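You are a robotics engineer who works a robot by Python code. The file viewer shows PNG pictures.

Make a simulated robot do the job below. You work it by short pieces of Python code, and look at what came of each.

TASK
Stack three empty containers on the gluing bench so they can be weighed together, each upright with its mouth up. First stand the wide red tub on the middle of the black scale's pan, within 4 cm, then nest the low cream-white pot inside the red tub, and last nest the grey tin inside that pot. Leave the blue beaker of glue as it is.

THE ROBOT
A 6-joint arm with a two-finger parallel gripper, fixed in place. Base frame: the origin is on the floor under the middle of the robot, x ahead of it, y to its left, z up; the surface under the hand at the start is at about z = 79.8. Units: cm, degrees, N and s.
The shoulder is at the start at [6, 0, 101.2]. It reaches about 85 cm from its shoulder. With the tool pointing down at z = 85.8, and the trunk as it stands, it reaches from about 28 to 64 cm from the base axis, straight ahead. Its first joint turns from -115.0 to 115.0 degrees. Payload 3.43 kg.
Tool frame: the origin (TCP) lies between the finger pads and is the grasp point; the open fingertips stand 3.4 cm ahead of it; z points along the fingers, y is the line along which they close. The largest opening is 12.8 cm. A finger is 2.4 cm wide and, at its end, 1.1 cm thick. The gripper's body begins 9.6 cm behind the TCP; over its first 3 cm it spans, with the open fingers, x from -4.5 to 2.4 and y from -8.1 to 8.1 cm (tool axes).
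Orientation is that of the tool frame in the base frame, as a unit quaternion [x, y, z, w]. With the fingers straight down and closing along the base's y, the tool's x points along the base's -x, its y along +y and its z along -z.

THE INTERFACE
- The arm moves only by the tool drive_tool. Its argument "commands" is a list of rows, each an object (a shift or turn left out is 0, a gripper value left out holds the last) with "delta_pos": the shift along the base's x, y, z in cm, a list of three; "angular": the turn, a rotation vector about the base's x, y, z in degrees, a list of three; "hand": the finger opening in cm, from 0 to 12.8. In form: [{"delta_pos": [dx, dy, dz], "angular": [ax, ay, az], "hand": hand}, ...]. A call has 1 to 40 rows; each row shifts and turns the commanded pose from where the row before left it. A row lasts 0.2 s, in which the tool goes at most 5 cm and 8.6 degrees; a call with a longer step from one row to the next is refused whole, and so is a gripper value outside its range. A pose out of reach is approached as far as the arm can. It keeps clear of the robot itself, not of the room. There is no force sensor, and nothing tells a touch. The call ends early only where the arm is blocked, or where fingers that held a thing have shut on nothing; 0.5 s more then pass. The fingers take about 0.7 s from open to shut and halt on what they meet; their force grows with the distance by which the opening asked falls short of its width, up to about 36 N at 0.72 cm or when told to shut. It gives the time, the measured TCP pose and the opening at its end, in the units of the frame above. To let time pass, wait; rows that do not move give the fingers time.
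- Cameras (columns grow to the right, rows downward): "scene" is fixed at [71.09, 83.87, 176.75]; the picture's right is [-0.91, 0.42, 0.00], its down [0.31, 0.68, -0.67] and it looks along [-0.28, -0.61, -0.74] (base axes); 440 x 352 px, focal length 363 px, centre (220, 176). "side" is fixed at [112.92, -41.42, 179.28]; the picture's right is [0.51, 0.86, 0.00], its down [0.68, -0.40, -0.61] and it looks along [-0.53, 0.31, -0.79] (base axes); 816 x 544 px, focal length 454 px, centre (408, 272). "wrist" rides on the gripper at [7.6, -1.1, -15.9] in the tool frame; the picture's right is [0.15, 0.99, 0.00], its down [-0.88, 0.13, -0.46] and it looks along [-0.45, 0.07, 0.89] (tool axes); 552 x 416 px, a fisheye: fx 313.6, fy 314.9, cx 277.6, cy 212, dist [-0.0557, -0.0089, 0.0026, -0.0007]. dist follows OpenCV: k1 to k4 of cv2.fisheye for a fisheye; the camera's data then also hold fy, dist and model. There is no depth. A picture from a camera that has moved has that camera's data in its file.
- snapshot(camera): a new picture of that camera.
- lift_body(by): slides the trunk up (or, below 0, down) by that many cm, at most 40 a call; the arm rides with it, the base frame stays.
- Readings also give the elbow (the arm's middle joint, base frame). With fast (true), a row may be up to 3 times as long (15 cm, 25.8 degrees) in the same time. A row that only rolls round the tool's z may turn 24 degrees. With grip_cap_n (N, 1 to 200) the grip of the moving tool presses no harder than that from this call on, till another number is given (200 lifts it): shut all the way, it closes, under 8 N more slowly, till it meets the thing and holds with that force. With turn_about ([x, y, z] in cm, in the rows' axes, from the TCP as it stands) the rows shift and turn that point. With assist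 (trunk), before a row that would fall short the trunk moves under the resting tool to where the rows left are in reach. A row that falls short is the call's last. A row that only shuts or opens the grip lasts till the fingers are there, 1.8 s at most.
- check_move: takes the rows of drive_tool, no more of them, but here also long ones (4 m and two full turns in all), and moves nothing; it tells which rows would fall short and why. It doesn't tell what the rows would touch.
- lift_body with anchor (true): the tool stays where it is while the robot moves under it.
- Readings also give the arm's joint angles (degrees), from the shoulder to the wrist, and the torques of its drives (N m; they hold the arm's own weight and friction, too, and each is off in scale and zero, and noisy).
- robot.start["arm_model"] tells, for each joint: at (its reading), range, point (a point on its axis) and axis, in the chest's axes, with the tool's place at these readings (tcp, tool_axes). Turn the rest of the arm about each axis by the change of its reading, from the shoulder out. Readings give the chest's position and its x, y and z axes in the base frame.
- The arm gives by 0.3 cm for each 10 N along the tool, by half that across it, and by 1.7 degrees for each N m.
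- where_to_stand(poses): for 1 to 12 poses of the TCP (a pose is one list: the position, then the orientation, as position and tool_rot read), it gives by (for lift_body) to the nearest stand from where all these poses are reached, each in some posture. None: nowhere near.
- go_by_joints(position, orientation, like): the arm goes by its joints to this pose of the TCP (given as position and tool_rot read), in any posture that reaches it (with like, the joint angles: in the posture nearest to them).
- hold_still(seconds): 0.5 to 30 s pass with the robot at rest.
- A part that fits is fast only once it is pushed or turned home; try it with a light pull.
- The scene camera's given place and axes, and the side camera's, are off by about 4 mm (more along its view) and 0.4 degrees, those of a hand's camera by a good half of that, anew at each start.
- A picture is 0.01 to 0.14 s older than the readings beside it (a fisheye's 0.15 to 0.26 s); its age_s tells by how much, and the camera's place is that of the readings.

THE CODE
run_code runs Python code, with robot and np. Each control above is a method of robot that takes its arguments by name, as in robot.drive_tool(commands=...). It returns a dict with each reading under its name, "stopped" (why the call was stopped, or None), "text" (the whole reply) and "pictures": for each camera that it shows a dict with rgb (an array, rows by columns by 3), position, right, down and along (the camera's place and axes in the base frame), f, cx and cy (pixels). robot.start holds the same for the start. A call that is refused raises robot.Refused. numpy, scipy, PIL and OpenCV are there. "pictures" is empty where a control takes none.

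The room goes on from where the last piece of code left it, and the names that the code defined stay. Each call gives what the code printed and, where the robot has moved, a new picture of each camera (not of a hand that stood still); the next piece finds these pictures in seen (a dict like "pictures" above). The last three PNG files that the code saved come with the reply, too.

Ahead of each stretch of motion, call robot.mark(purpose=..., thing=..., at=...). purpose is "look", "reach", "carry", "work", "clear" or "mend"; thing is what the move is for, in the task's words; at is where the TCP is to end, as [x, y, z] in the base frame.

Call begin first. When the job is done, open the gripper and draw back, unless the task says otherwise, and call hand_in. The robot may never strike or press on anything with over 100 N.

Request:
begin()

```text
The code runs in /workdir/runs/start0.
clock: 0.0
position: [38.64, 21.85, 118.33]
tool_rot: [0.0, 1.0, -0.001, 0.0]
gripper_width: 12.78
joint angles: [-33.9, 18.6, 0.0, 47.8, 0.0, 113.6, 33.9]
joint torques: [0.19, -11.05, -0.6, -5.98, 0.1, 0.04, 0.01]
elbow: [16.51, 7.26, 128.21]
trunk travel left (down, up): [-69.2, 29.8]
chest position: [0.03, 0.02, 101.24]
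chest axes: [[1.0, -0.0002, 0.0], [0.0002, 1.0, 0.0], [0.0, 0.0, 1.0]]
at 0 s; pictures: scene, wrist, side
```

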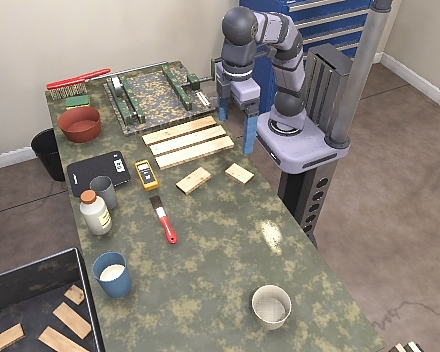

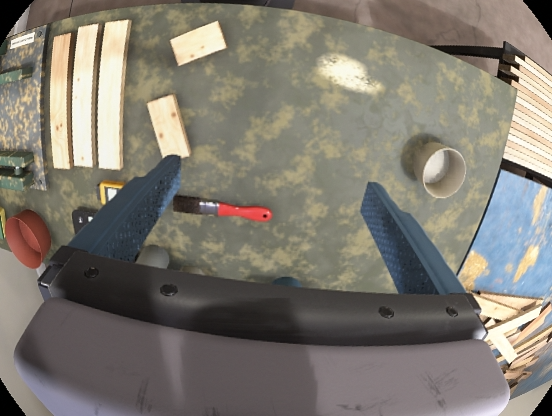

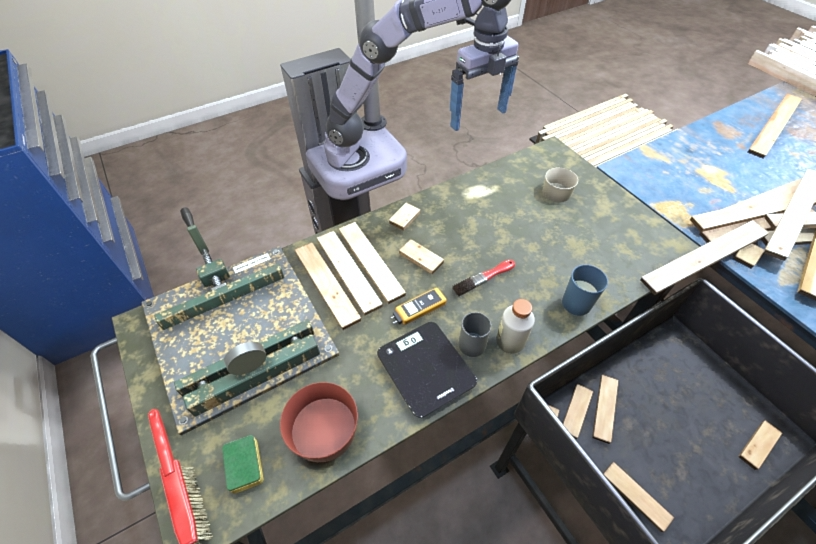

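```python
import cv2
from PIL import Image
print(robot.start.keys())
print(robot.start['arm_model'])
P0=robot.start['pictures']
for k,v in P0.items():
    print(k,{a:b for a,b in v.items() if a!='rgb'})
def crop(p,x0,y0,x1,y1,s,name):
    im=p['rgb'][y0:y1,x0:x1]
    im=cv2.resize(im,None,fx=s,fy=s,interpolation=cv2.INTER_CUBIC)
    Image.fromarray(im).save(name)
crop(P0['side'],260,270,560,480,4,'a.png')
crop(P0['scene'],40,90,170,250,7,'b.png')
crop(P0['side'],510,140,630,330,5,'c.png')
```

```text
dict_keys(['stopped', 'text', 'clock', 'position', 'tool_rot', 'gripper_width', 'joint angles', 'joint torques', 'elbow', 'trunk travel left (down, up)', 'chest position', 'chest axes', 'pictures', 'arm_model'])
{'at': [-33.93, 18.6, 0.0, 47.82, -0.01, 113.58, 33.94], 'range': [[-112.0, 112.0], [-18.0, 155.0], [0.0, 0.0], [2.0, 147.0], [-164.0, 164.0], [-115.0, 115.0], [-172.0, 172.0]], 'point': [[6.0, 0.0, -10.0], [6.0, 0.0, 0.0], [8.36, 1.59, 8.44], [16.61, 7.14, 27.03], [22.82, 11.32, 34.12], [38.49, 21.86, 42.36], [38.49, 21.85, 35.36]], 'axis': [[0.0, 0.0, -1.0], [-0.5581, 0.8297, 0.0], [0.0, 0.0, 0.0], [-0.5581, 0.8297, 0.0], [0.7604, 0.5115, 0.4001], [-0.5581, 0.8298, -0.0001], [0.0001, -0.0001, -1.0]], 'slides': [False, False, False, False, False, False, False], 'tcp': [38.49, 21.85, 17.26], 'tool_axes': [[-1.0, 0.0002, -0.0001], [0.0002, 1.0, -0.0001], [0.0001, -0.0001, -1.0]]}
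scene {'position': array([ 71.09,  83.87, 176.75]), 'right': array([-0.9085,  0.4178,  0.    ]), 'down': array([ 0.3111,  0.6765, -0.6675]), 'along': array([-0.2789, -0.6064, -0.7446]), 'f': 363.2, 'cx': 220.0, 'cy': 176.0, 'age_s': 0.042}
wrist {'position': array([ 31.01,  20.81, 134.46]), 'right': array([-1.447e-01,  9.895e-01,  1.000e-04]), 'down': array([0.8806, 0.1287, 0.4561]), 'along': array([ 0.4513,  0.0661, -0.8899]), 'f': 313.6, 'cx': 277.6, 'cy': 212.0, 'fy': 314.9, 'dist': array([-0.0557, -0.0089,  0.0026, -0.0007]), 'model': 'fisheye', 'age_s': 0.176}
side {'position': array([112.92, -41.42, 179.28]), 'right': array([0.5107, 0.8597, 0.    ]), 'down': array([ 0.6798, -0.4038, -0.6122]), 'along': array([-0.5263,  0.3127, -0.7907]), 'f': 454.1, 'cx': 408.0, 'cy': 272.0, 'age_s': 0.036}
at 0 s; pictures: a.png, b.png, c.png
```

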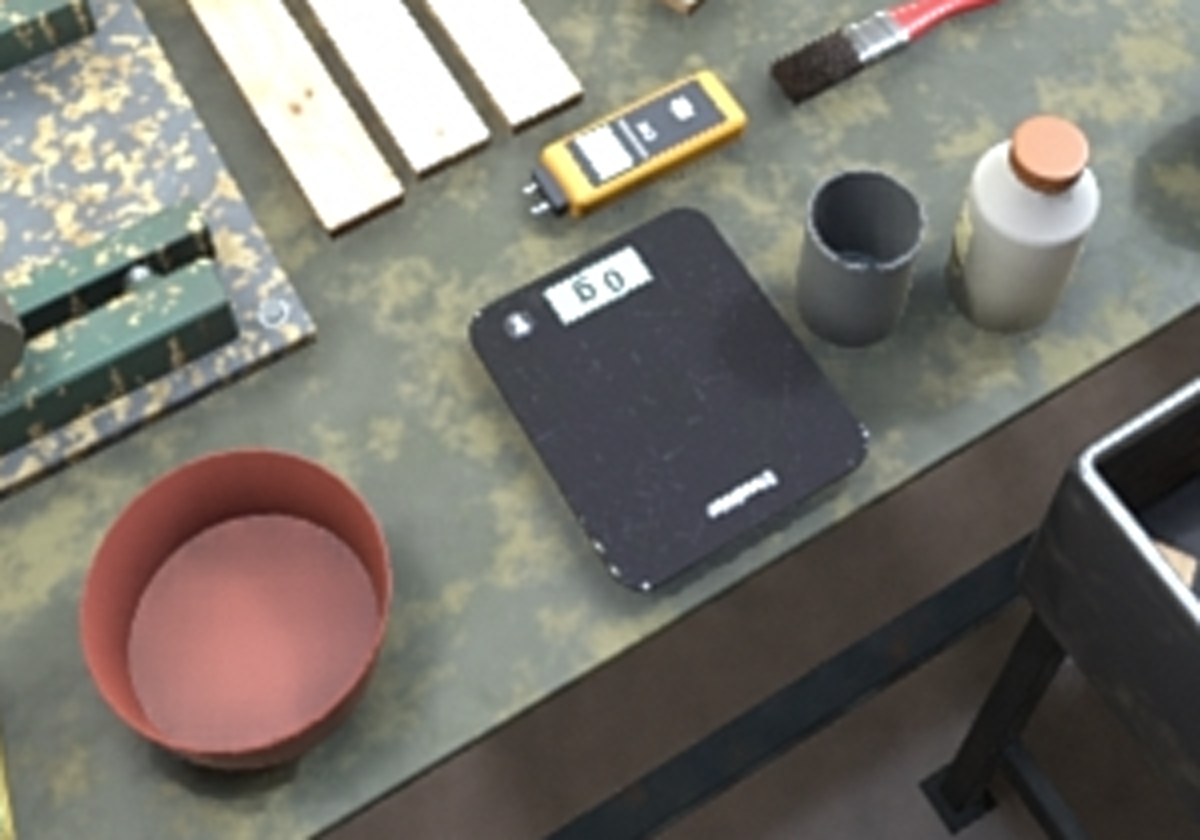

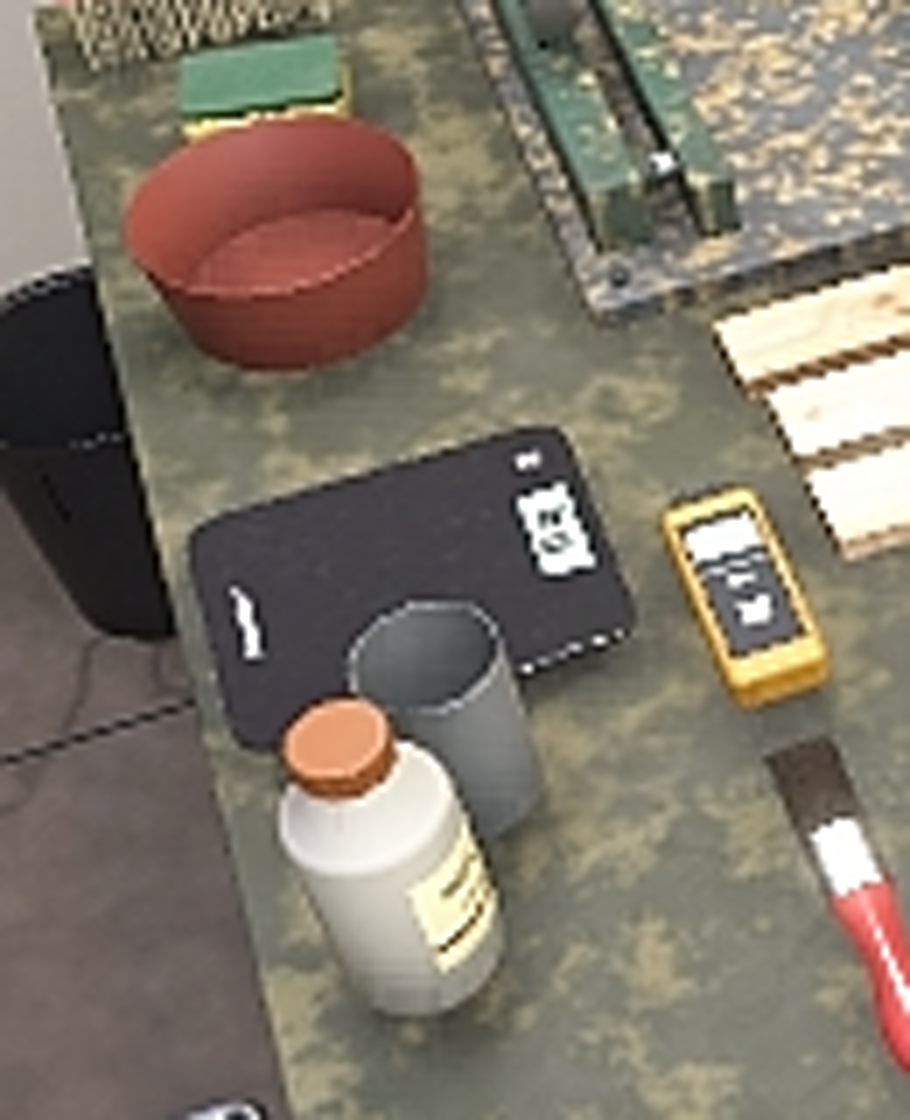

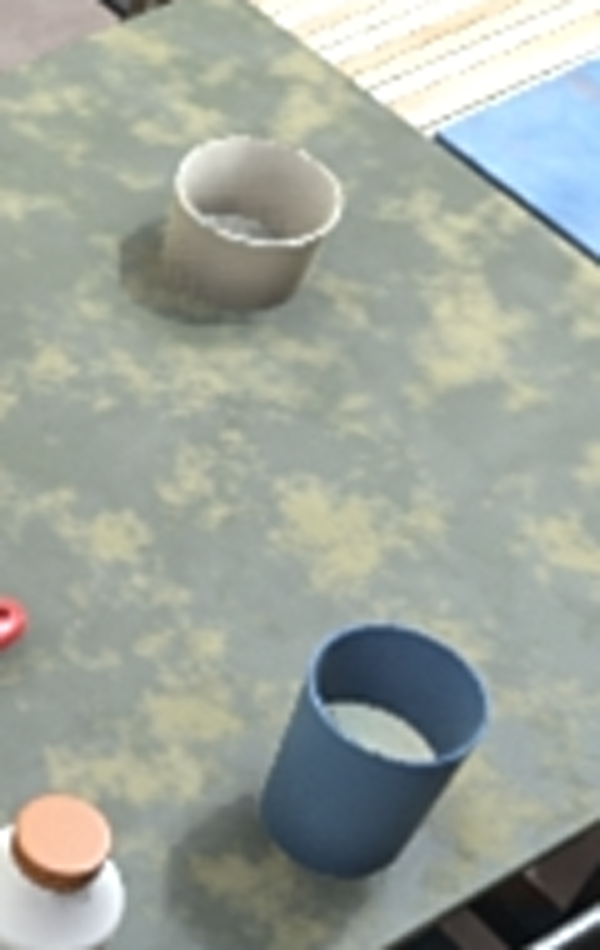

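```python
crop(P0['scene'],240,270,310,340,12,'a.png')
crop(P0['wrist'],395,125,480,210,10,'b.png')
crop(P0['wrist'],0,190,80,280,10,'c.png')
def ray(p,u,v):
    if p.get('model')=='fisheye':
        K=np.array([[p['f'],0,p['cx']],[0,p['fy'],p['cy']],[0,0,1]])
        xy=cv2.fisheye.undistortPoints(np.array([[[u,v]]],float),K,np.array(p['dist'],float))[0,0]
    else: xy=[(u-p['cx'])/p['f'],(v-p['cy'])/p['f']]
    d=xy[0]*p['right']+xy[1]*p['down']+p['along']
    return np.array(p['position']),d/np.linalg.norm(d)
def onz(p,u,v,z):
    o,d=ray(p,u,v); return o+d*(z-o[2])/d[2]
def proj(p,X):
    X=np.atleast_2d(X)-p['position']
    c=np.stack([X@p['right'],X@p['down'],X@p['along']],1)
    if p.get('model')=='fisheye':
        r=np.hypot(c[:,0],c[:,1]); th=np.arctan2(r,c[:,2]); k=p['dist']
        td=th*(1+k[0]*th**2+k[1]*th**4+k[2]*th**6+k[3]*th**8)
        return np.stack([p['cx']+p['f']*td*c[:,0]/r,p['cy']+p['fy']*td*c[:,1]/r],1)
    return np.stack([p['cx']+p['f']*c[:,0]/c[:,2],p['cy']+p['f']*c[:,1]/c[:,2]],1)
def tri(*obs):
    A=np.zeros((3,3));b=np.zeros(3);rs=[]
    for p,u,v in obs:
        o,d=ray(p,u,v);M=np.eye(3)-np.outer(d,d);A+=M;b+=M@o;rs.append((M,o))
    X=np.linalg.solve(A,b)
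    return X.round(2),[round(np.linalg.norm(M@(X-o)),2) for M,o in rs]
S,C,W=P0['side'],P0['scene'],P0['wrist']
print('tub',tri((S,260+237/4,270+602/4),(C,40+274/7,90+205/7)))
print('tin',tri((S,260+866/4,270+218/4),(C,40+428/7,90+657/7)))
print('cap',tri((S,260+1051/4,270+148/4),(C,40+338/7,90+740/7)))
print('button',tri((S,260+518/4,270+325/4),(C,40+528/7,90+460/7)))
print('disp',tri((S,260+598/4,270+286/4),(C,40+555/7,90+530/7)))
print('logo',tri((S,260+742/4,270+494/4),(C,40+247/7,90+623/7)))
print('beaker',tri((S,510+399/5,140+694/5),(C,109.5,266)))
print('pot',tri((S,510+258/5,140+190/5),(C,272,303),(W,444,172)))
```

```text
tub (array([ 74.71, -40.26,  85.76]), [np.float64(0.1), np.float64(0.1)])
tin (array([ 7.408e+01, -8.000e-02,  8.923e+01]), [np.float64(0.1), np.float64(0.1)])
cap (array([78.22,  8.61, 95.21]), [np.float64(0.1), np.float64(0.1)])
button (array([ 66.39, -18.88,  81.71]), [np.float64(0.04), np.float64(0.04)])
disp (array([ 66.42, -13.38,  81.54]), [np.float64(0.02), np.float64(0.02)])
logo (array([ 81.99, -13.27,  81.76]), [np.float64(0.05), np.float64(0.05)])
beaker (array([78.29, 30.51, 90.83]), [np.float64(0.17), np.float64(0.17)])
pot (array([43.22, 54.79, 85.43]), [np.float64(0.65), np.float64(0.21), np.float64(0.74)])
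at 0 s; pictures: a.png, b.png, c.png
```

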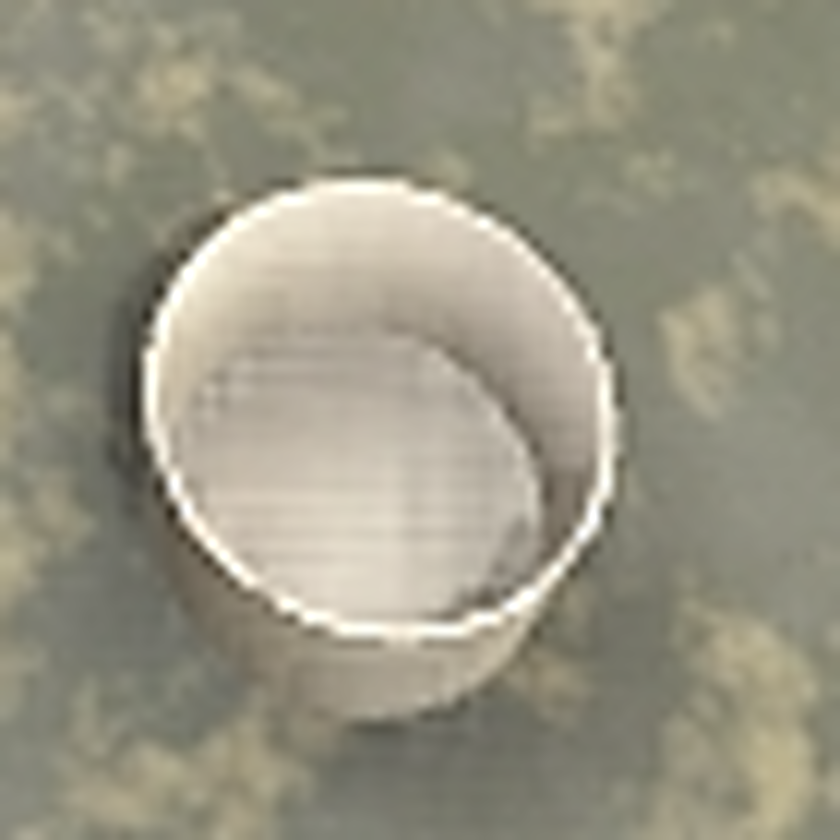

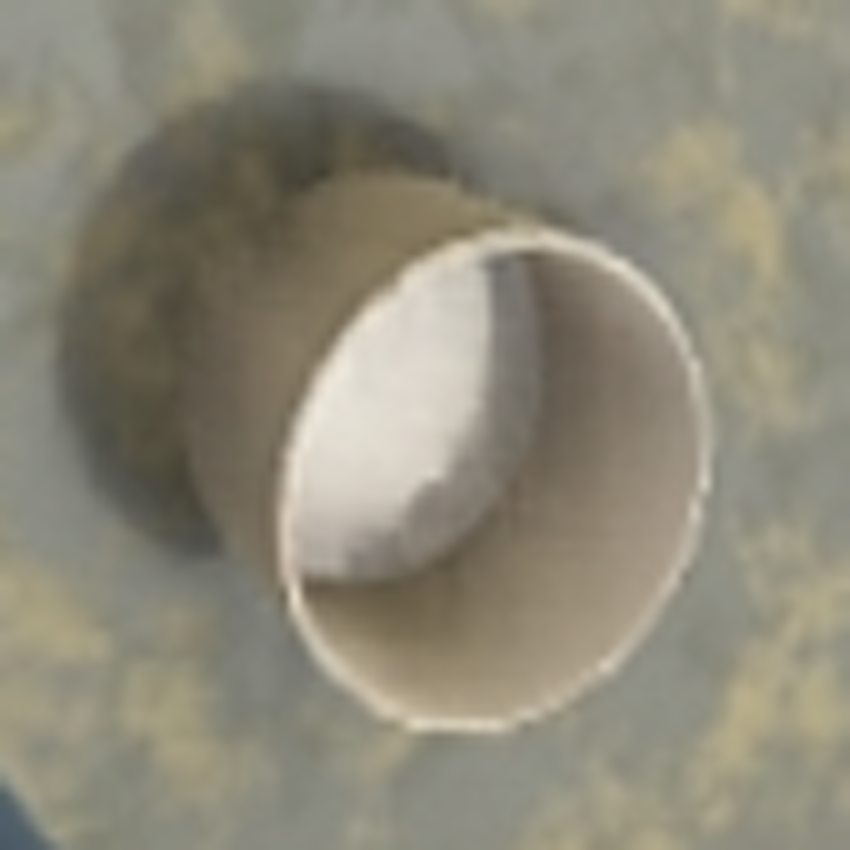

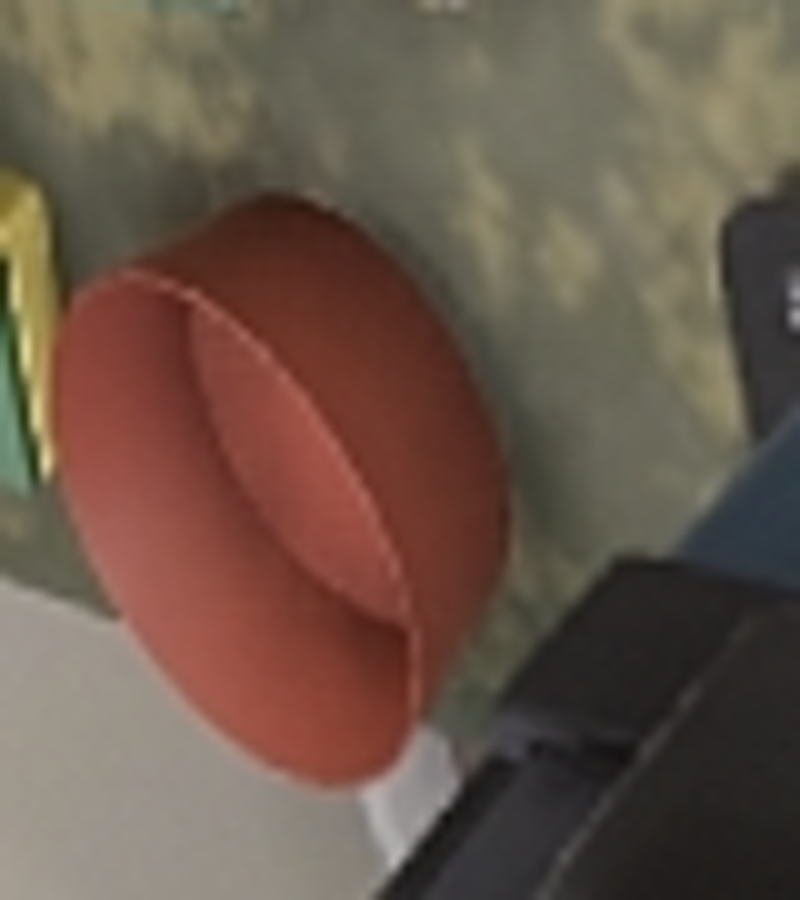

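```python
from scipy.optimize import least_squares
from scipy.spatial.transform import Rotation as R, Slerp
def px(pts,x0,y0,s): return [(x0+a/s,y0+b/s) for a,b in pts]
def fitc(obs,x0,z=None):
    def res(q):
        zz=q[3] if z is None else z
        return [np.hypot(*(onz(p,u,v,zz)[:2]-q[:2]))-q[2] for p,pts in obs for u,v in pts]
    r=least_squares(res,x0 if z is None else x0[:3]); return r.x.round(2),np.std(r.fun).round(2)
tubS=px([(82,615),(105,540),(170,470),(250,449),(330,470),(380,530),(391,590),(372,665),(310,730),(220,755),(150,738),(100,685)],260,270,4)
tubC=px([(125,235),(150,178),(220,133),(310,115),(380,128),(420,178),(400,222),(330,268),(240,292),(170,287)],40,90,7)
tubW=px([(52,390),(75,295),(130,272),(200,300),(290,385),(370,505),(415,630),(410,740),(340,790),(230,745),(130,630),(70,500)],0,190,10)
print('tub',fitc([(S,tubS),(C,tubC)],[74,-40,8,86]),fitc([(S,tubS),(C,tubC),(W,tubW)],[74,-40,8,86]))
tubSb=px([(128,640),(160,565),(215,522),(280,513),(345,545),(378,600),(145,710)],260,270,4)
print('tub floor',fitc([(S,tubSb)],[74,-40,8],z=80.1))
tubCb=px([(210,355),(280,369),(350,352),(410,308),(428,265)],40,90,7)
print('tub base',fitc([(C,tubCb)],[74,-40,8],z=79.8))
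potC=px([(146,380),(175,280),(250,208),(350,183),(460,208),(560,285),(612,400),(595,520),(520,605),(410,638),(290,612),(190,520)],240,270,12)
potW=px([(280,520),(310,380),(400,272),(520,230),(620,258),(690,350),(710,460),(680,590),(590,690),(470,732),(360,700),(300,620)],395,125,10)
potS=px([(175,185),(195,147),(245,135),(305,155),(340,200),(325,232),(270,247),(205,227)],510,140,5)
print('pot',fitc([(S,potS),(C,potC)],[43,54,5,86]),fitc([(W,potW),(C,potC)],[43,54,5,86]),fitc([(W,potW),(S,potS)],[43,54,5,86]),fitc([(W,potW),(C,potC),(S,potS)],[43,54,5,86]))
for z in (85.5,86,86.5):
    print(z,[fitc([o],[43,54,5],z=z) for o in [(W,potW),(C,potC),(S,potS)]])
potWb=px([(185,400),(215,280),(290,200),(380,170),(460,190),(215,510)],395,125,10)
potWf=px([(530,270),(543,370),(520,470),(450,550),(380,580),(310,578)],395,125,10)
print('pot base W',fitc([(W,potWb+potWf)],[43,54,5],z=79.9))
potCf=px([(190,420),(230,362),(320,328),(420,340),(500,410),(543,500),(535,570)],240,270,12)
print('pot floor C',fitc([(C,potCf)],[43,54,5],z=80.1))
tinS=px([(806,215),(825,180),(865,167),(908,185),(926,222),(910,257),(870,270),(825,252)],260,270,4)
tinC=px([(350,665),(375,622),(430,600),(485,612),(505,645),(485,692),(435,714),(380,703)],40,90,7)
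print('tin',fitc([(S,tinS),(C,tinC)],[74,0,3,89]))
tinSb=px([(797,290),(810,325),(850,345),(890,335),(907,308)],260,270,4)
print('tin base',fitc([(S,tinSb)],[74,0,3],z=79.8))
for a in [(460,318),(695,195),(880,448),(630,603)]: print(onz(S,*px([a],260,270,4)[0],81.65).round(1))
botSb=px([(947,270),(965,315),(1005,332),(1045,320),(1062,295)],260,270,4)
print('bottle',fitc([(S,botSb)],[78,8,3],z=79.8))
print('knob',tri((S,245,357),(C,118,85)))
```

```text
tub (array([ 74.66, -40.03,   7.89,  86.3 ]), np.float64(0.19)) (array([ 74.61, -40.17,   7.9 ,  86.45]), np.float64(0.3))
tub floor (array([ 74.47, -40.03,   6.78]), np.float64(0.06))
tub base (array([ 74.69, -40.47,   7.04]), np.float64(0.06))
pot (array([43.37, 55.14,  5.01, 85.88]), np.float64(0.1)) (array([43.33, 54.75,  5.05, 85.02]), np.float64(0.18)) (array([43.39, 54.25,  5.04, 86.17]), np.float64(0.36)) (array([43.3 , 54.84,  5.04, 85.62]), np.float64(0.36))
85.5 [(array([43.41, 54.32,  5.04]), np.float64(0.07)), (array([43.25, 55.02,  4.97]), np.float64(0.03)), (array([43.07, 55.53,  5.12]), np.float64(0.09))]
86 [(array([43.28, 53.98,  4.99]), np.float64(0.07)), (array([43.41, 55.18,  4.94]), np.float64(0.03)), (array([43.44, 55.01,  5.1 ]), np.float64(0.09))]
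86.5 [(array([43.16, 53.64,  4.94]), np.float64(0.07)), (array([43.56, 55.34,  4.91]), np.float64(0.03)), (array([43.82, 54.5 ,  5.07]), np.float64(0.09))]
pot base W (array([43.28, 54.06,  4.41]), np.float64(0.04))
pot floor C (array([43.19, 55.09,  4.09]), np.float64(0.05))
tin (array([74.06, -0.09,  3.44, 89.27]), np.float64(0.14))
tin base (array([74.2 ,  0.26,  3.4 ]), np.float64(0.01))
[ 64.1 -21.6  81.6]
[64.  -4.8 81.6]
[83.7 -4.9 81.6]
[ 84.1 -21.9  81.6]
bottle (array([78.16,  8.95,  3.54]), np.float64(0.05))
knob (array([ 56.11, -48.41,  91.17]), [np.float64(0.11), np.float64(0.11)])
at 0 s; pictures: none, as the robot has not moved
```

```python
crop(S,425,0,545,140,7,'a.png')
crop(C,195,0,300,165,6,'b.png')
crop(S,140,230,370,440,5,'c.png')
```

```text
at 0 s; pictures: a.png, b.png, c.png
```

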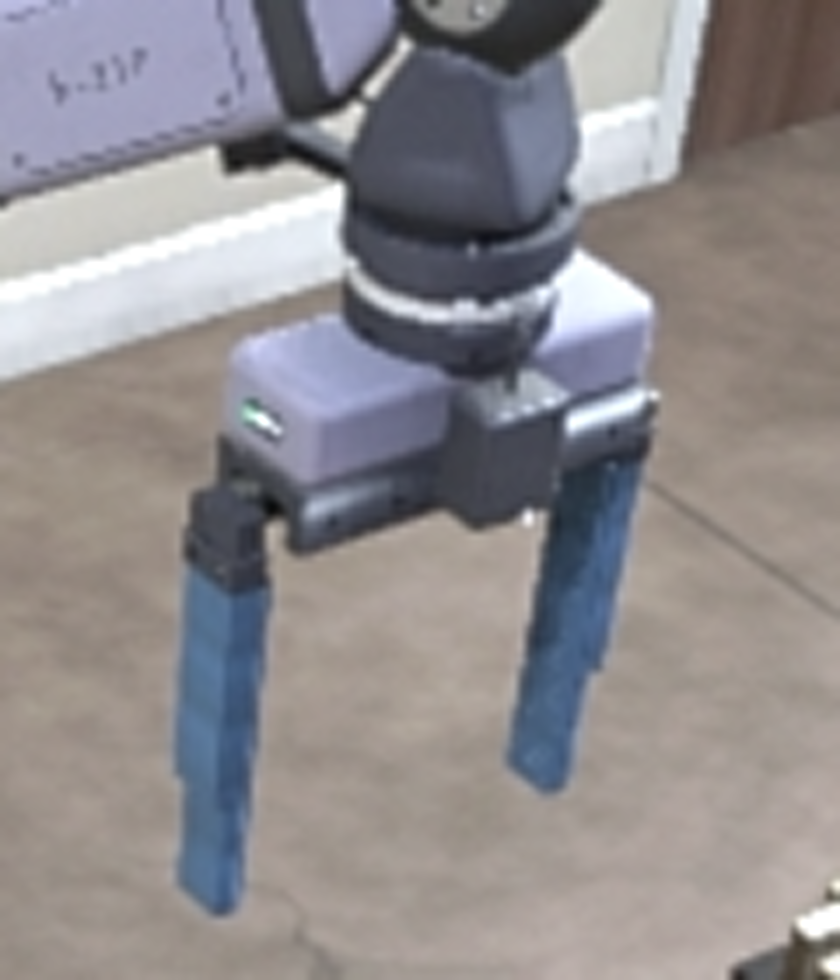

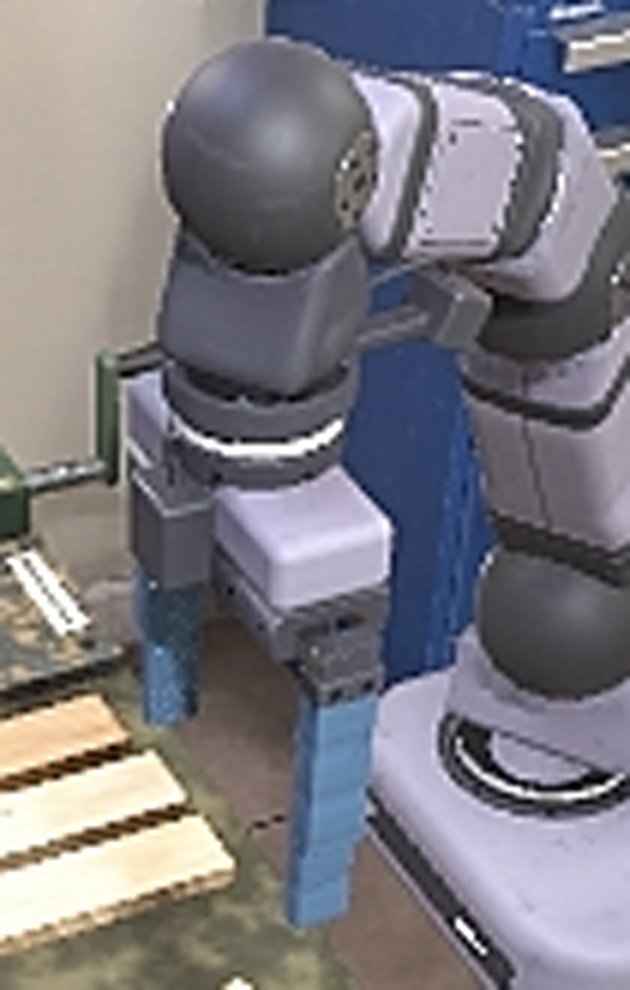

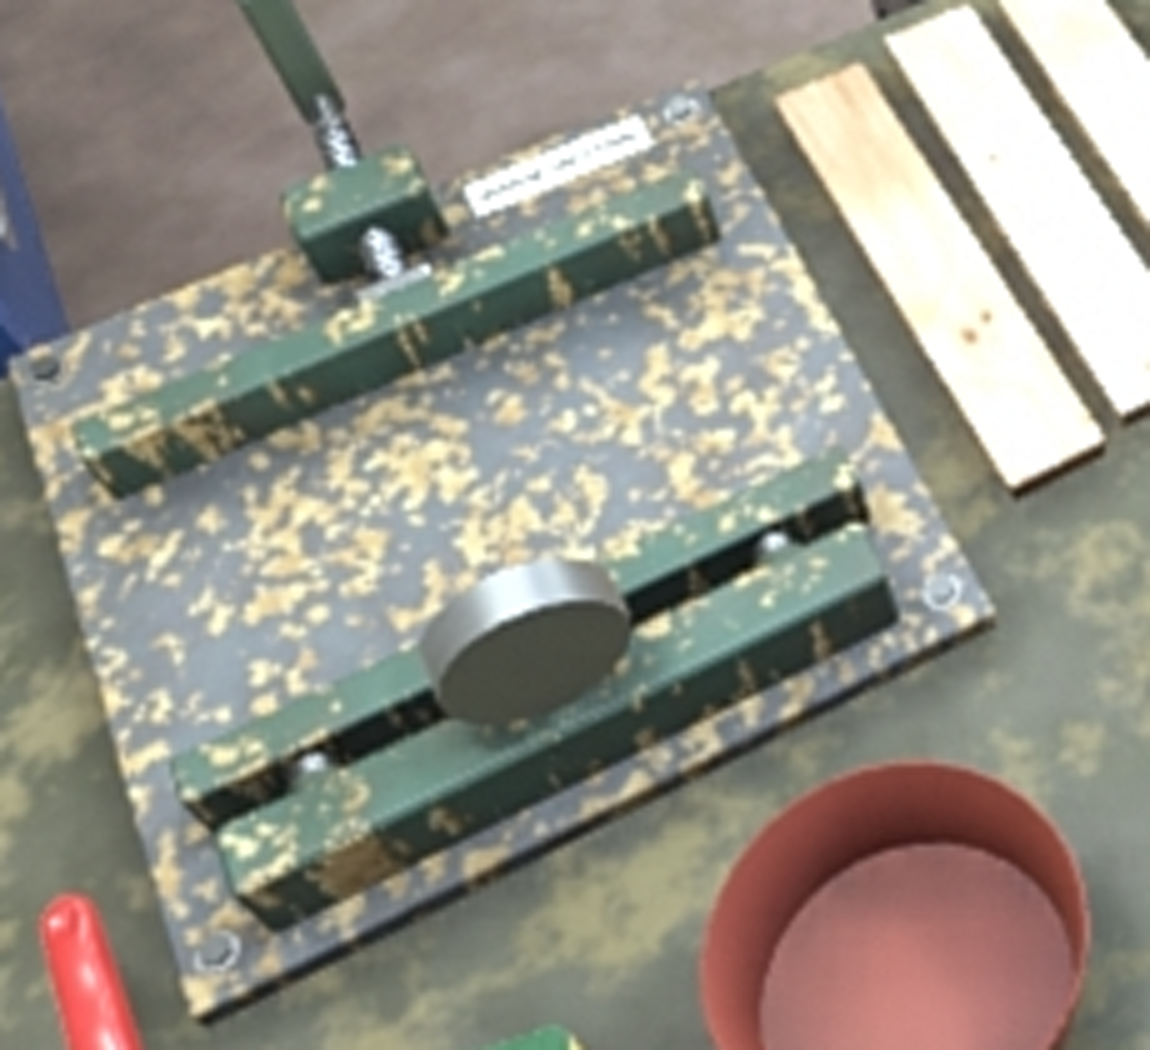

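```python
s5=lambda a,b:(S,140+a/5,230+b/5); c7=lambda a,b:(C,40+a/7,90+b/7)
print('bar corner',tri(s5(885,568),c7(592,195)),tri(s5(855,478),c7(700,185)),'plate',tri(s5(995,615),c7(590,305)))
print('cam',tri((S,425+255/7,150/7),(C,195+455/6,310/6)), proj(C,W['position'])-[195,0], (proj(C,W['position'])-[195,0])*6)
print('tips',tri((S,425+210/7,900/7),(C,195+168/6,718/6)),tri((S,425+540/7,780/7),(C,195+320/6,922/6)))
print('meter',tri((S,260+682/4,270+108/4),c7(755,607)))
def ori(yaw,tilt,roll=0):
    # yaw about z, fingers leaned outward by tilt, then roll about the horizontal heading
    return R.from_euler('z',yaw,degrees=True)*R.from_euler('x',roll,degrees=True)*R.from_euler('y',-tilt,degrees=True)*R.from_quat([0,1,0,0])
tub=np.array([74.65,-40.1])
for yaw in (-30,-20,-15,-10,0):
  for t in (45,50,55):
    n=np.array([-np.sin(np.radians(yaw)),np.cos(np.radians(yaw))])
    r=ori(yaw,t,-7.5)
    p=np.r_[tub+7.8*n,86.2]
    p=p-np.r_[np.cos(np.radians(yaw)),np.sin(np.radians(yaw)),0]*0.7
    w=p+r.apply([0,0,-25.1]); cam=p+r.apply([7.6,-1.1,-15.9])
    print(yaw,t,p.round(1),'y',r.apply([0,1,0]).round(2),'wrist',w.round(1),np.linalg.norm(w-[6,0,101.2]).round(1),'cam',cam.round(1),robot.where_to_stand(poses=[list(p)+list(r.as_quat())])['text'][:80])
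```

```text
bar corner (array([ 58.24, -33.35,  86.13]), [np.float64(0.06), np.float64(0.06)]) (array([ 52.45, -32.57,  85.35]), [np.float64(0.04), np.float64(0.04)]) plate (array([ 60.4 , -29.51,  81.65]), [np.float64(0.14), np.float64(0.14)])
cam (array([ 29.99,  21.16, 134.96]), [np.float64(0.29), np.float64(0.29)]) [[70.1882636  55.24131723]] [[421.12958158 331.44790338]]
tips (array([ 38.8 ,  15.59, 114.93]), [np.float64(0.01), np.float64(0.01)]) (array([ 38.67,  29.74, 114.82]), [np.float64(0.05), np.float64(0.05)])
meter (array([58.81, -2.55, 83.06]), [np.float64(0.01), np.float64(0.01)])
-30 45 [ 77.9 -33.   86.2] y [ 0.5   0.86 -0.13] wrist [ 63.7 -22.1 103.8] 61.9 cam [ 63.4 -25.   92.2] by: None
-30 50 [ 77.9 -33.   86.2] y [ 0.5   0.86 -0.13] wrist [ 62.3 -21.6 102.2] 60.3 cam [ 62.9 -24.9  90.7] by: None
-30 55 [ 77.9 -33.   86.2] y [ 0.5   0.86 -0.13] wrist [ 61.1 -21.1 100.5] 59.0 cam [ 62.5 -24.9  89.2] by: None
-20 45 [ 76.7 -32.5  86.2] y [ 0.34  0.93 -0.13] wrist [ 60.8 -24.3 103.8] 60.0 cam [ 60.9 -27.2  92.2] by: None
-20 50 [ 76.7 -32.5  86.2] y [ 0.34  0.93 -0.13] wrist [ 59.3 -24.  102.2] 58.5 cam [ 60.4 -27.2  90.7] by: None
-20 55 [ 76.7 -32.5  86.2] y [ 0.34  0.93 -0.13] wrist [ 58.  -23.7 100.5] 57.1 cam [ 60.1 -27.3  89.2] by: 0.0
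-15 45 [ 76.  -32.4  86.2] y [ 0.26  0.96 -0.13] wrist [ 59.4 -25.6 103.8] 59.3 cam [ 59.9 -28.4  92.2] by: None
-15 50 [ 76.  -32.4  86.2] y [ 0.26  0.96 -0.13] wrist [ 58.  -25.4 102.2] 57.8 cam [ 59.4 -28.5  90.7] by: None
-15 55 [ 76.  -32.4  86.2] y [ 0.26  0.96 -0.13] wrist [ 56.6 -25.2 100.5] 56.6 cam [ 59.  -28.6  89.2] by: 0.0
-10 45 [ 75.3 -32.3  86.2] y [ 0.17  0.98 -0.13] wrist [ 58.2 -26.9 103.8] 58.8 cam [ 58.9 -29.7  92.2] by: None
-10 50 [ 75.3 -32.3  86.2] y [ 0.17  0.98 -0.13] wrist [ 56.7 -26.9 102.2] 57.4 cam [ 58.4 -29.8  90.7] by: None
-10 55 [ 75.3 -32.3  86.2] y [ 0.17  0.98 -0.13] wrist [ 55.4 -26.9 100.5] 56.2 cam [ 58.1 -30.   89.2] by: 0.0
0 45 [ 74.  -32.3  86.2] y [ 0.    0.99 -0.13] wrist [ 56.2 -30.  103.8] 58.5 cam [ 57.3 -32.6  92.2] by: None
0 50 [ 74.  -32.3  86.2] y [ 0.    0.99 -0.13] wrist [ 54.7 -30.2 102.2] 57.3 cam [ 56.9 -32.8  90.7] by: 0.0
0 55 [ 74.  -32.3  86.2] y [ 0.    0.99 -0.13] wrist [ 53.4 -30.4 100.5] 56.3 cam [ 56.6 -33.   89.2] by: 0.0
at 0 s; pictures: scene, wrist, side
```

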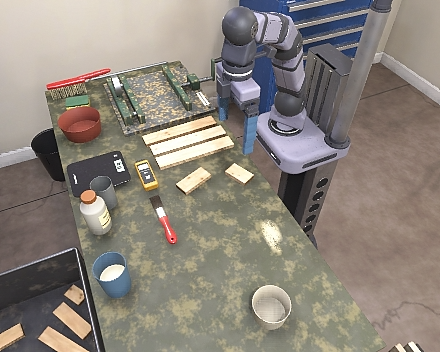

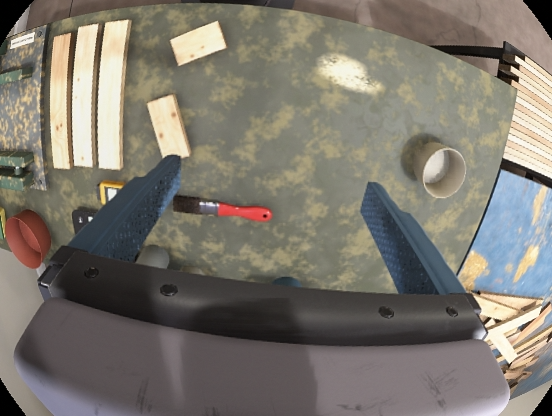

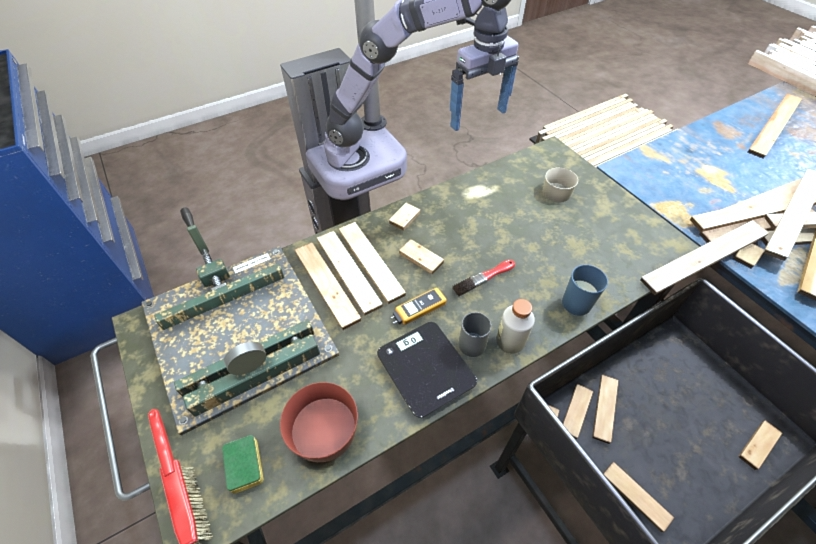

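```python
from scipy.ndimage import gaussian_filter1d
cur={'p':np.array(robot.start['position'],float),'r':R.from_quat(robot.start['tool_rot']),'h':12.8}
def plan(wps,st=None,v=4.5,w=7.8,blend=2.0,vend=1.0,vstart=1.5,acc=1.5):
    """wps: list of (pos, rot, hand). Rounded corners, eased speed."""
    st=st or cur
    ps=np.array([st['p']]+[np.array(a[0],float) for a in wps]); rs=R.concatenate([st['r']]+[a[1] for a in wps]); hs=[st['h']]+[a[2] for a in wps]
    L=[max(np.linalg.norm(ps[i+1]-ps[i]),np.degrees((rs[i+1]*rs[i].inv()).magnitude())*v/w,1e-3) for i in range(len(wps))]
    s=np.r_[0,np.cumsum(L)]; N=max(int(s[-1]/0.05),10); ss=np.linspace(0,s[-1],N)
    P=np.stack([np.interp(ss,s,ps[:,k]) for k in range(3)],1); Q=Slerp(s,rs)(ss).as_quat()
    for i in range(1,N):
        if Q[i]@Q[i-1]<0: Q[i]*=-1
    X=np.c_[P,Q]
    if len(wps)>1 and blend>0:
        Xp=np.r_[2*X[0]-X[:0:-1],X,2*X[-1]-X[-2::-1]]
        X=gaussian_filter1d(Xp,min(blend,s[-1]/5)/(ss[1]),axis=0)[N-1:2*N-1]
    n=1
    while True:
        stp=np.minimum(v,np.minimum(vstart+acc*np.arange(n),vend+acc*0.7*np.arange(n)[::-1]))
        if stp.sum()>=s[-1]: break
        n+=1
    u=np.cumsum(stp)*s[-1]/stp.sum()
    Y=np.stack([np.interp(u,ss,X[:,k]) for k in range(7)],1); H=np.interp(u,s,hs)
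    rows=[];p=st['p'];r=st['r'];poses=[]
    for y,h in zip(Y,H):
        r2=R.from_quat(y[3:])
        rows.append({'delta_pos':(y[:3]-p).tolist(),'angular':(r2*r.inv()).as_rotvec(degrees=True).tolist(),'hand':float(np.clip(h,0,12.8))})
        p=y[:3];r=r2;poses.append((p,r))
    return rows,{'p':p,'r':r,'h':float(hs[-1])},poses
def go(wps,cap=None,**k):
    global cur,last
    rows,end,_=plan(wps,**k)
    kw={} if cap is None else {'grip_cap_n':cap}
    last=robot.drive_tool(commands=rows,**kw)
    cur=end
    print(len(rows),'rows;',last['text'])
    print('err',(np.array(last['position'])-cur['p']).round(2),(R.from_quat(last['tool_rot'])*cur['r'].inv()).as_rotvec(degrees=True).round(2))
    return last
def hd(y): return np.array([np.cos(np.radians(y)),np.sin(np.radians(y)),0])
def tubpose(c,yaw,z):
    return np.r_[c,z]+7.5*hd(yaw+90)-0.4*hd(yaw),ori(yaw,55,-7.5)
gp,gr=tubpose(tub,-15,85.8)
pre=gp-5*hd(-15)+[0,0,6.5]
rows,e1,_=plan([(pre,gr,4.5)])
print(len(rows),robot.check_move(commands=rows)['text'])
def longrows(wps,st=None):
    st=st or cur;p=st['p'];r=st['r'];out=[]
    for a in wps:
        out.append({'delta_pos':(np.array(a[0])-p).tolist(),'angular':(a[1]*r.inv()).as_rotvec(degrees=True).tolist()});p=np.array(a[0]);r=a[1]
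    return out
goal=np.array([74.7,-13.9])
pp,pr=tubpose(goal,40,85.8+1.85)
print(robot.check_move(commands=longrows([(pre,gr),(gp,gr),(gp+[0,0,5],gr),(pp+[0,0,3],pr),(pp,pr),(pp-5*hd(40)+[0,0,8],pr)]))['text'])
print(gp,pre,pp)
```

```text
18 every row is in reach
every row is in reach
[ 76.20477251 -32.75202868  85.8       ] [ 71.37514338 -31.45793346  92.3       ] [69.57267515 -8.41178172 87.65      ]
at 0 s; pictures: scene, wrist, side
```

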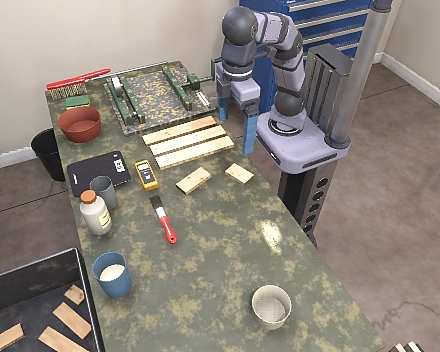

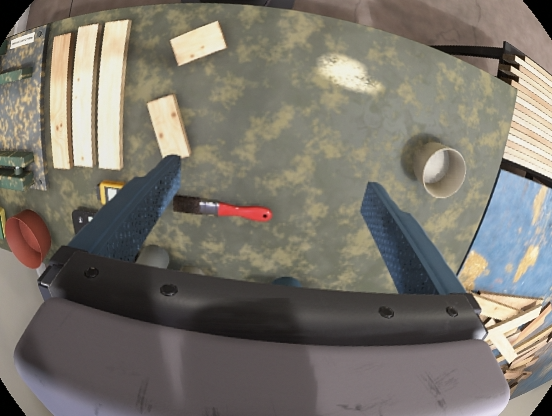

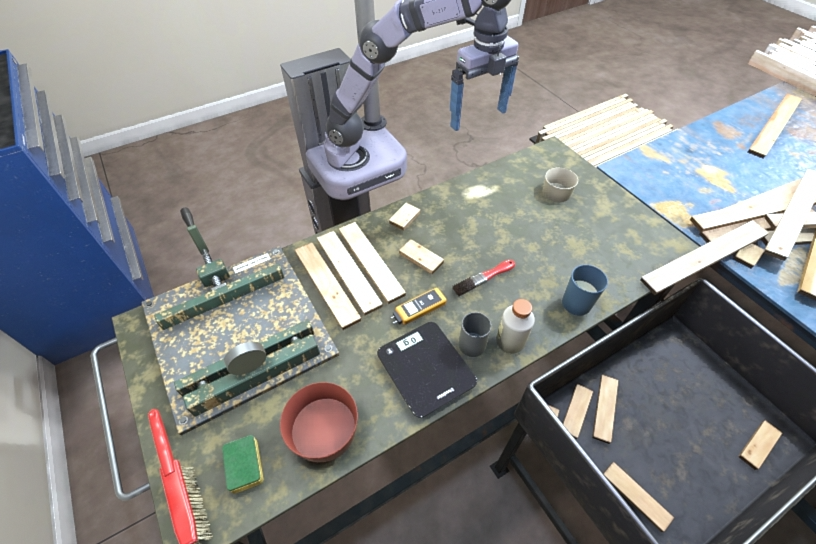

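```python
robot.mark(purpose='reach',thing='wide red tub',at=gp.tolist())
go([(pre,gr,4.5)])
```

```text
18 rows; clock: 4.1
position: [71.12, -31.59, 92.34]
tool_rot: [0.085, 0.882, -0.118, 0.448]
gripper_width: 4.6
joint angles: [28.0, 46.8, 0.0, 73.5, 53.7, 8.0, -67.1]
joint torques: [0.0, -17.8, -0.38, -7.25, 0.39, -0.62, -0.02]
elbow: [27.33, -11.17, 118.99]
joints allow a turn about the tool's z of: [240.0, -110.0]
trunk travel left (down, up): [-69.2, 29.8]
chest position: [0.02, 0.03, 101.24]
chest axes: [[1.0, 0.0, 0.0001], [0.0, 1.0, -0.0002], [-0.0001, 0.0002, 1.0]]
err [-0.26 -0.13  0.04] [-0.05  0.16  0.03]
at 4 s; pictures: scene, wrist, side
```

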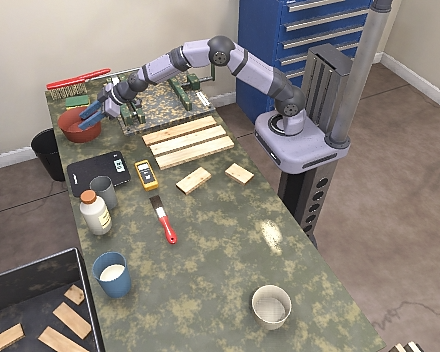

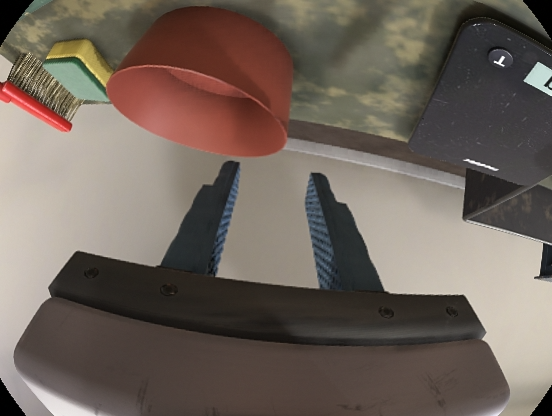

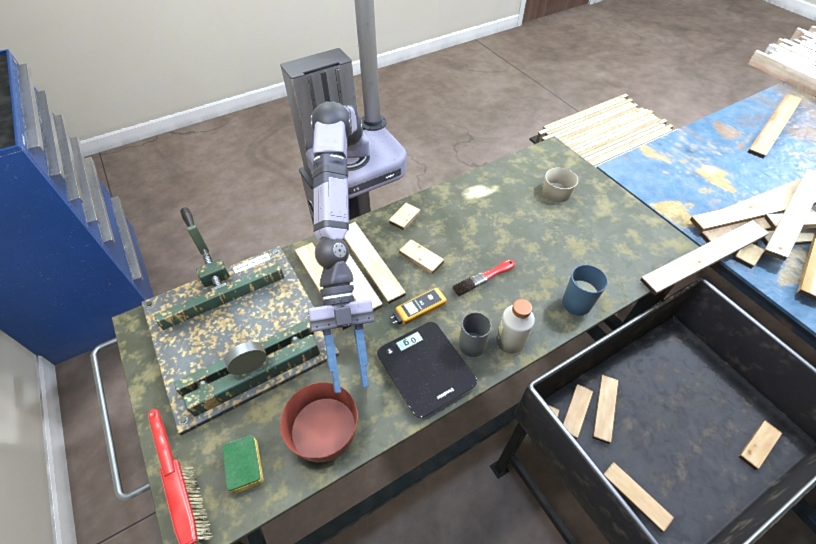

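```python
def circ(c,r,z,n=72):
    a=np.linspace(0,2*np.pi,n); return np.stack([c[0]+r*np.cos(a),c[1]+r*np.sin(a),np.full(n,z)],1)
def over(p,box,s,curves,name):
    x0,y0,x1,y1=box
    im=cv2.resize(p['rgb'][y0:y1,x0:x1],None,fx=s,fy=s,interpolation=cv2.INTER_CUBIC).copy()
    for X in curves:
        for u,v in proj(p,X): cv2.circle(im,(int((u-x0)*s),int((v-y0)*s)),1,(0,255,0),-1)
    Image.fromarray(im).save(name)
W1=seen['wrist']
over(W1,(90,0,340,200),4,[circ(tub,7.9,86.3),circ(tub,7.04,79.8)],'a.png')
print(tri((S,260+518/4,270+325/4),(W1,500,59)),tri((C,40+528/7,90+460/7),(W1,500,59)))
```

```text
(array([ 66.66, -19.35,  82.08]), [np.float64(0.38), np.float64(0.38)]) (array([ 66.7 , -19.39,  81.53]), [np.float64(0.37), np.float64(0.37)])
at 4 s; pictures: a.png
```

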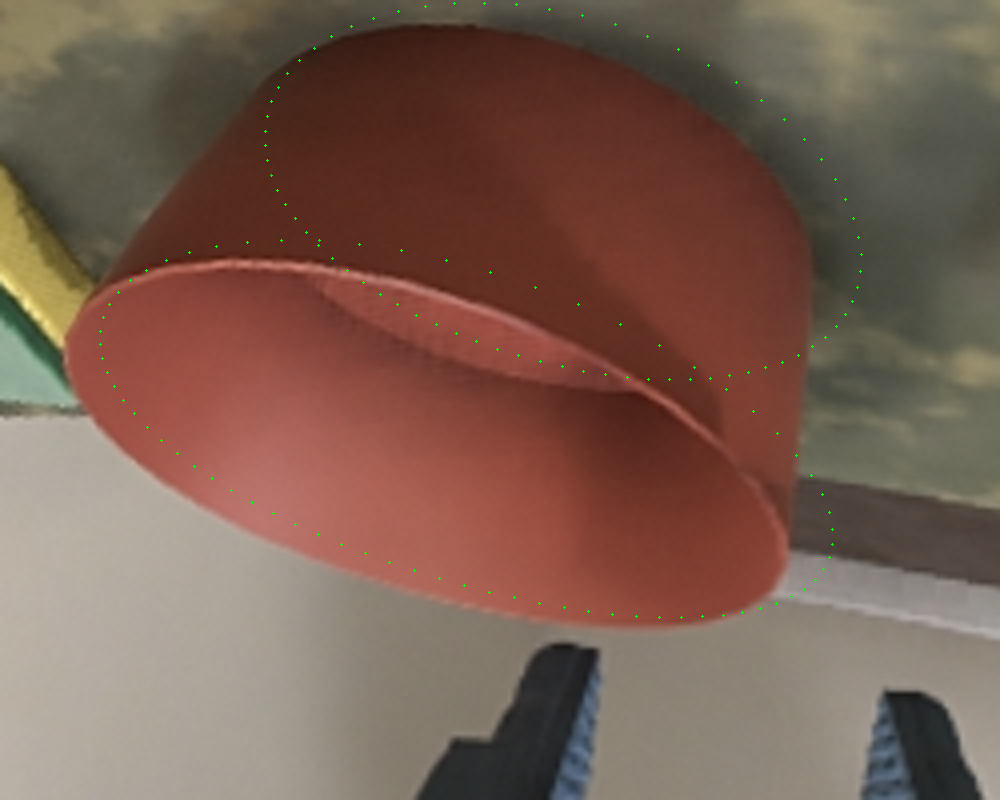

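```python
tubW1=px([(63,355),(90,298),(160,268),(250,260),(350,271),(450,297),(550,337),(650,390),(730,455),(780,520),(786,570),(750,612),(660,629),(550,623),(400,591),(250,531),(130,457),(80,400)],90,0,4)
tubW1b=px([(300,60),(360,33),(440,24),(520,32),(600,55),(680,93),(750,150),(795,205)],90,0,4)
for z in (86,86.3,86.6): print(z,fitc([(W1,tubW1)],[74,-40,8],z=z))
print(fitc([(W1,tubW1b)],[74,-40,7],z=79.8))
def tipcurves(res):
    p=np.array(res['position']);r=R.from_quat(res['tool_rot']);w=res['gripper_width']/2;out=[]
    for sg in (-1,1):
        for x in (-1.2,1.2):
            for y in (w,w+1.1):
                out.append(p+r.apply([[x,sg*y,z] for z in np.linspace(1.4,3.4,6)]))
    return out
over(W1,(190,140,370,240),6,tipcurves(last),'a.png')
S1,C1=seen['side'],seen['scene']; L1=last
over(S1,(315,350,385,405),14,tipcurves(last),'b.png')
over(C1,(65,95,115,140),18,tipcurves(last),'c.png')
```

```text
86 (array([ 76.37, -42.03,   8.66]), np.float64(0.07))
86.3 (array([ 75.68, -41.58,   8.39]), np.float64(0.07))
86.6 (array([ 75.  , -41.14,   8.12]), np.float64(0.07))
(array([ 75.05, -41.11,   6.94]), np.float64(0.02))
at 4 s; pictures: a.png, b.png, c.png
```

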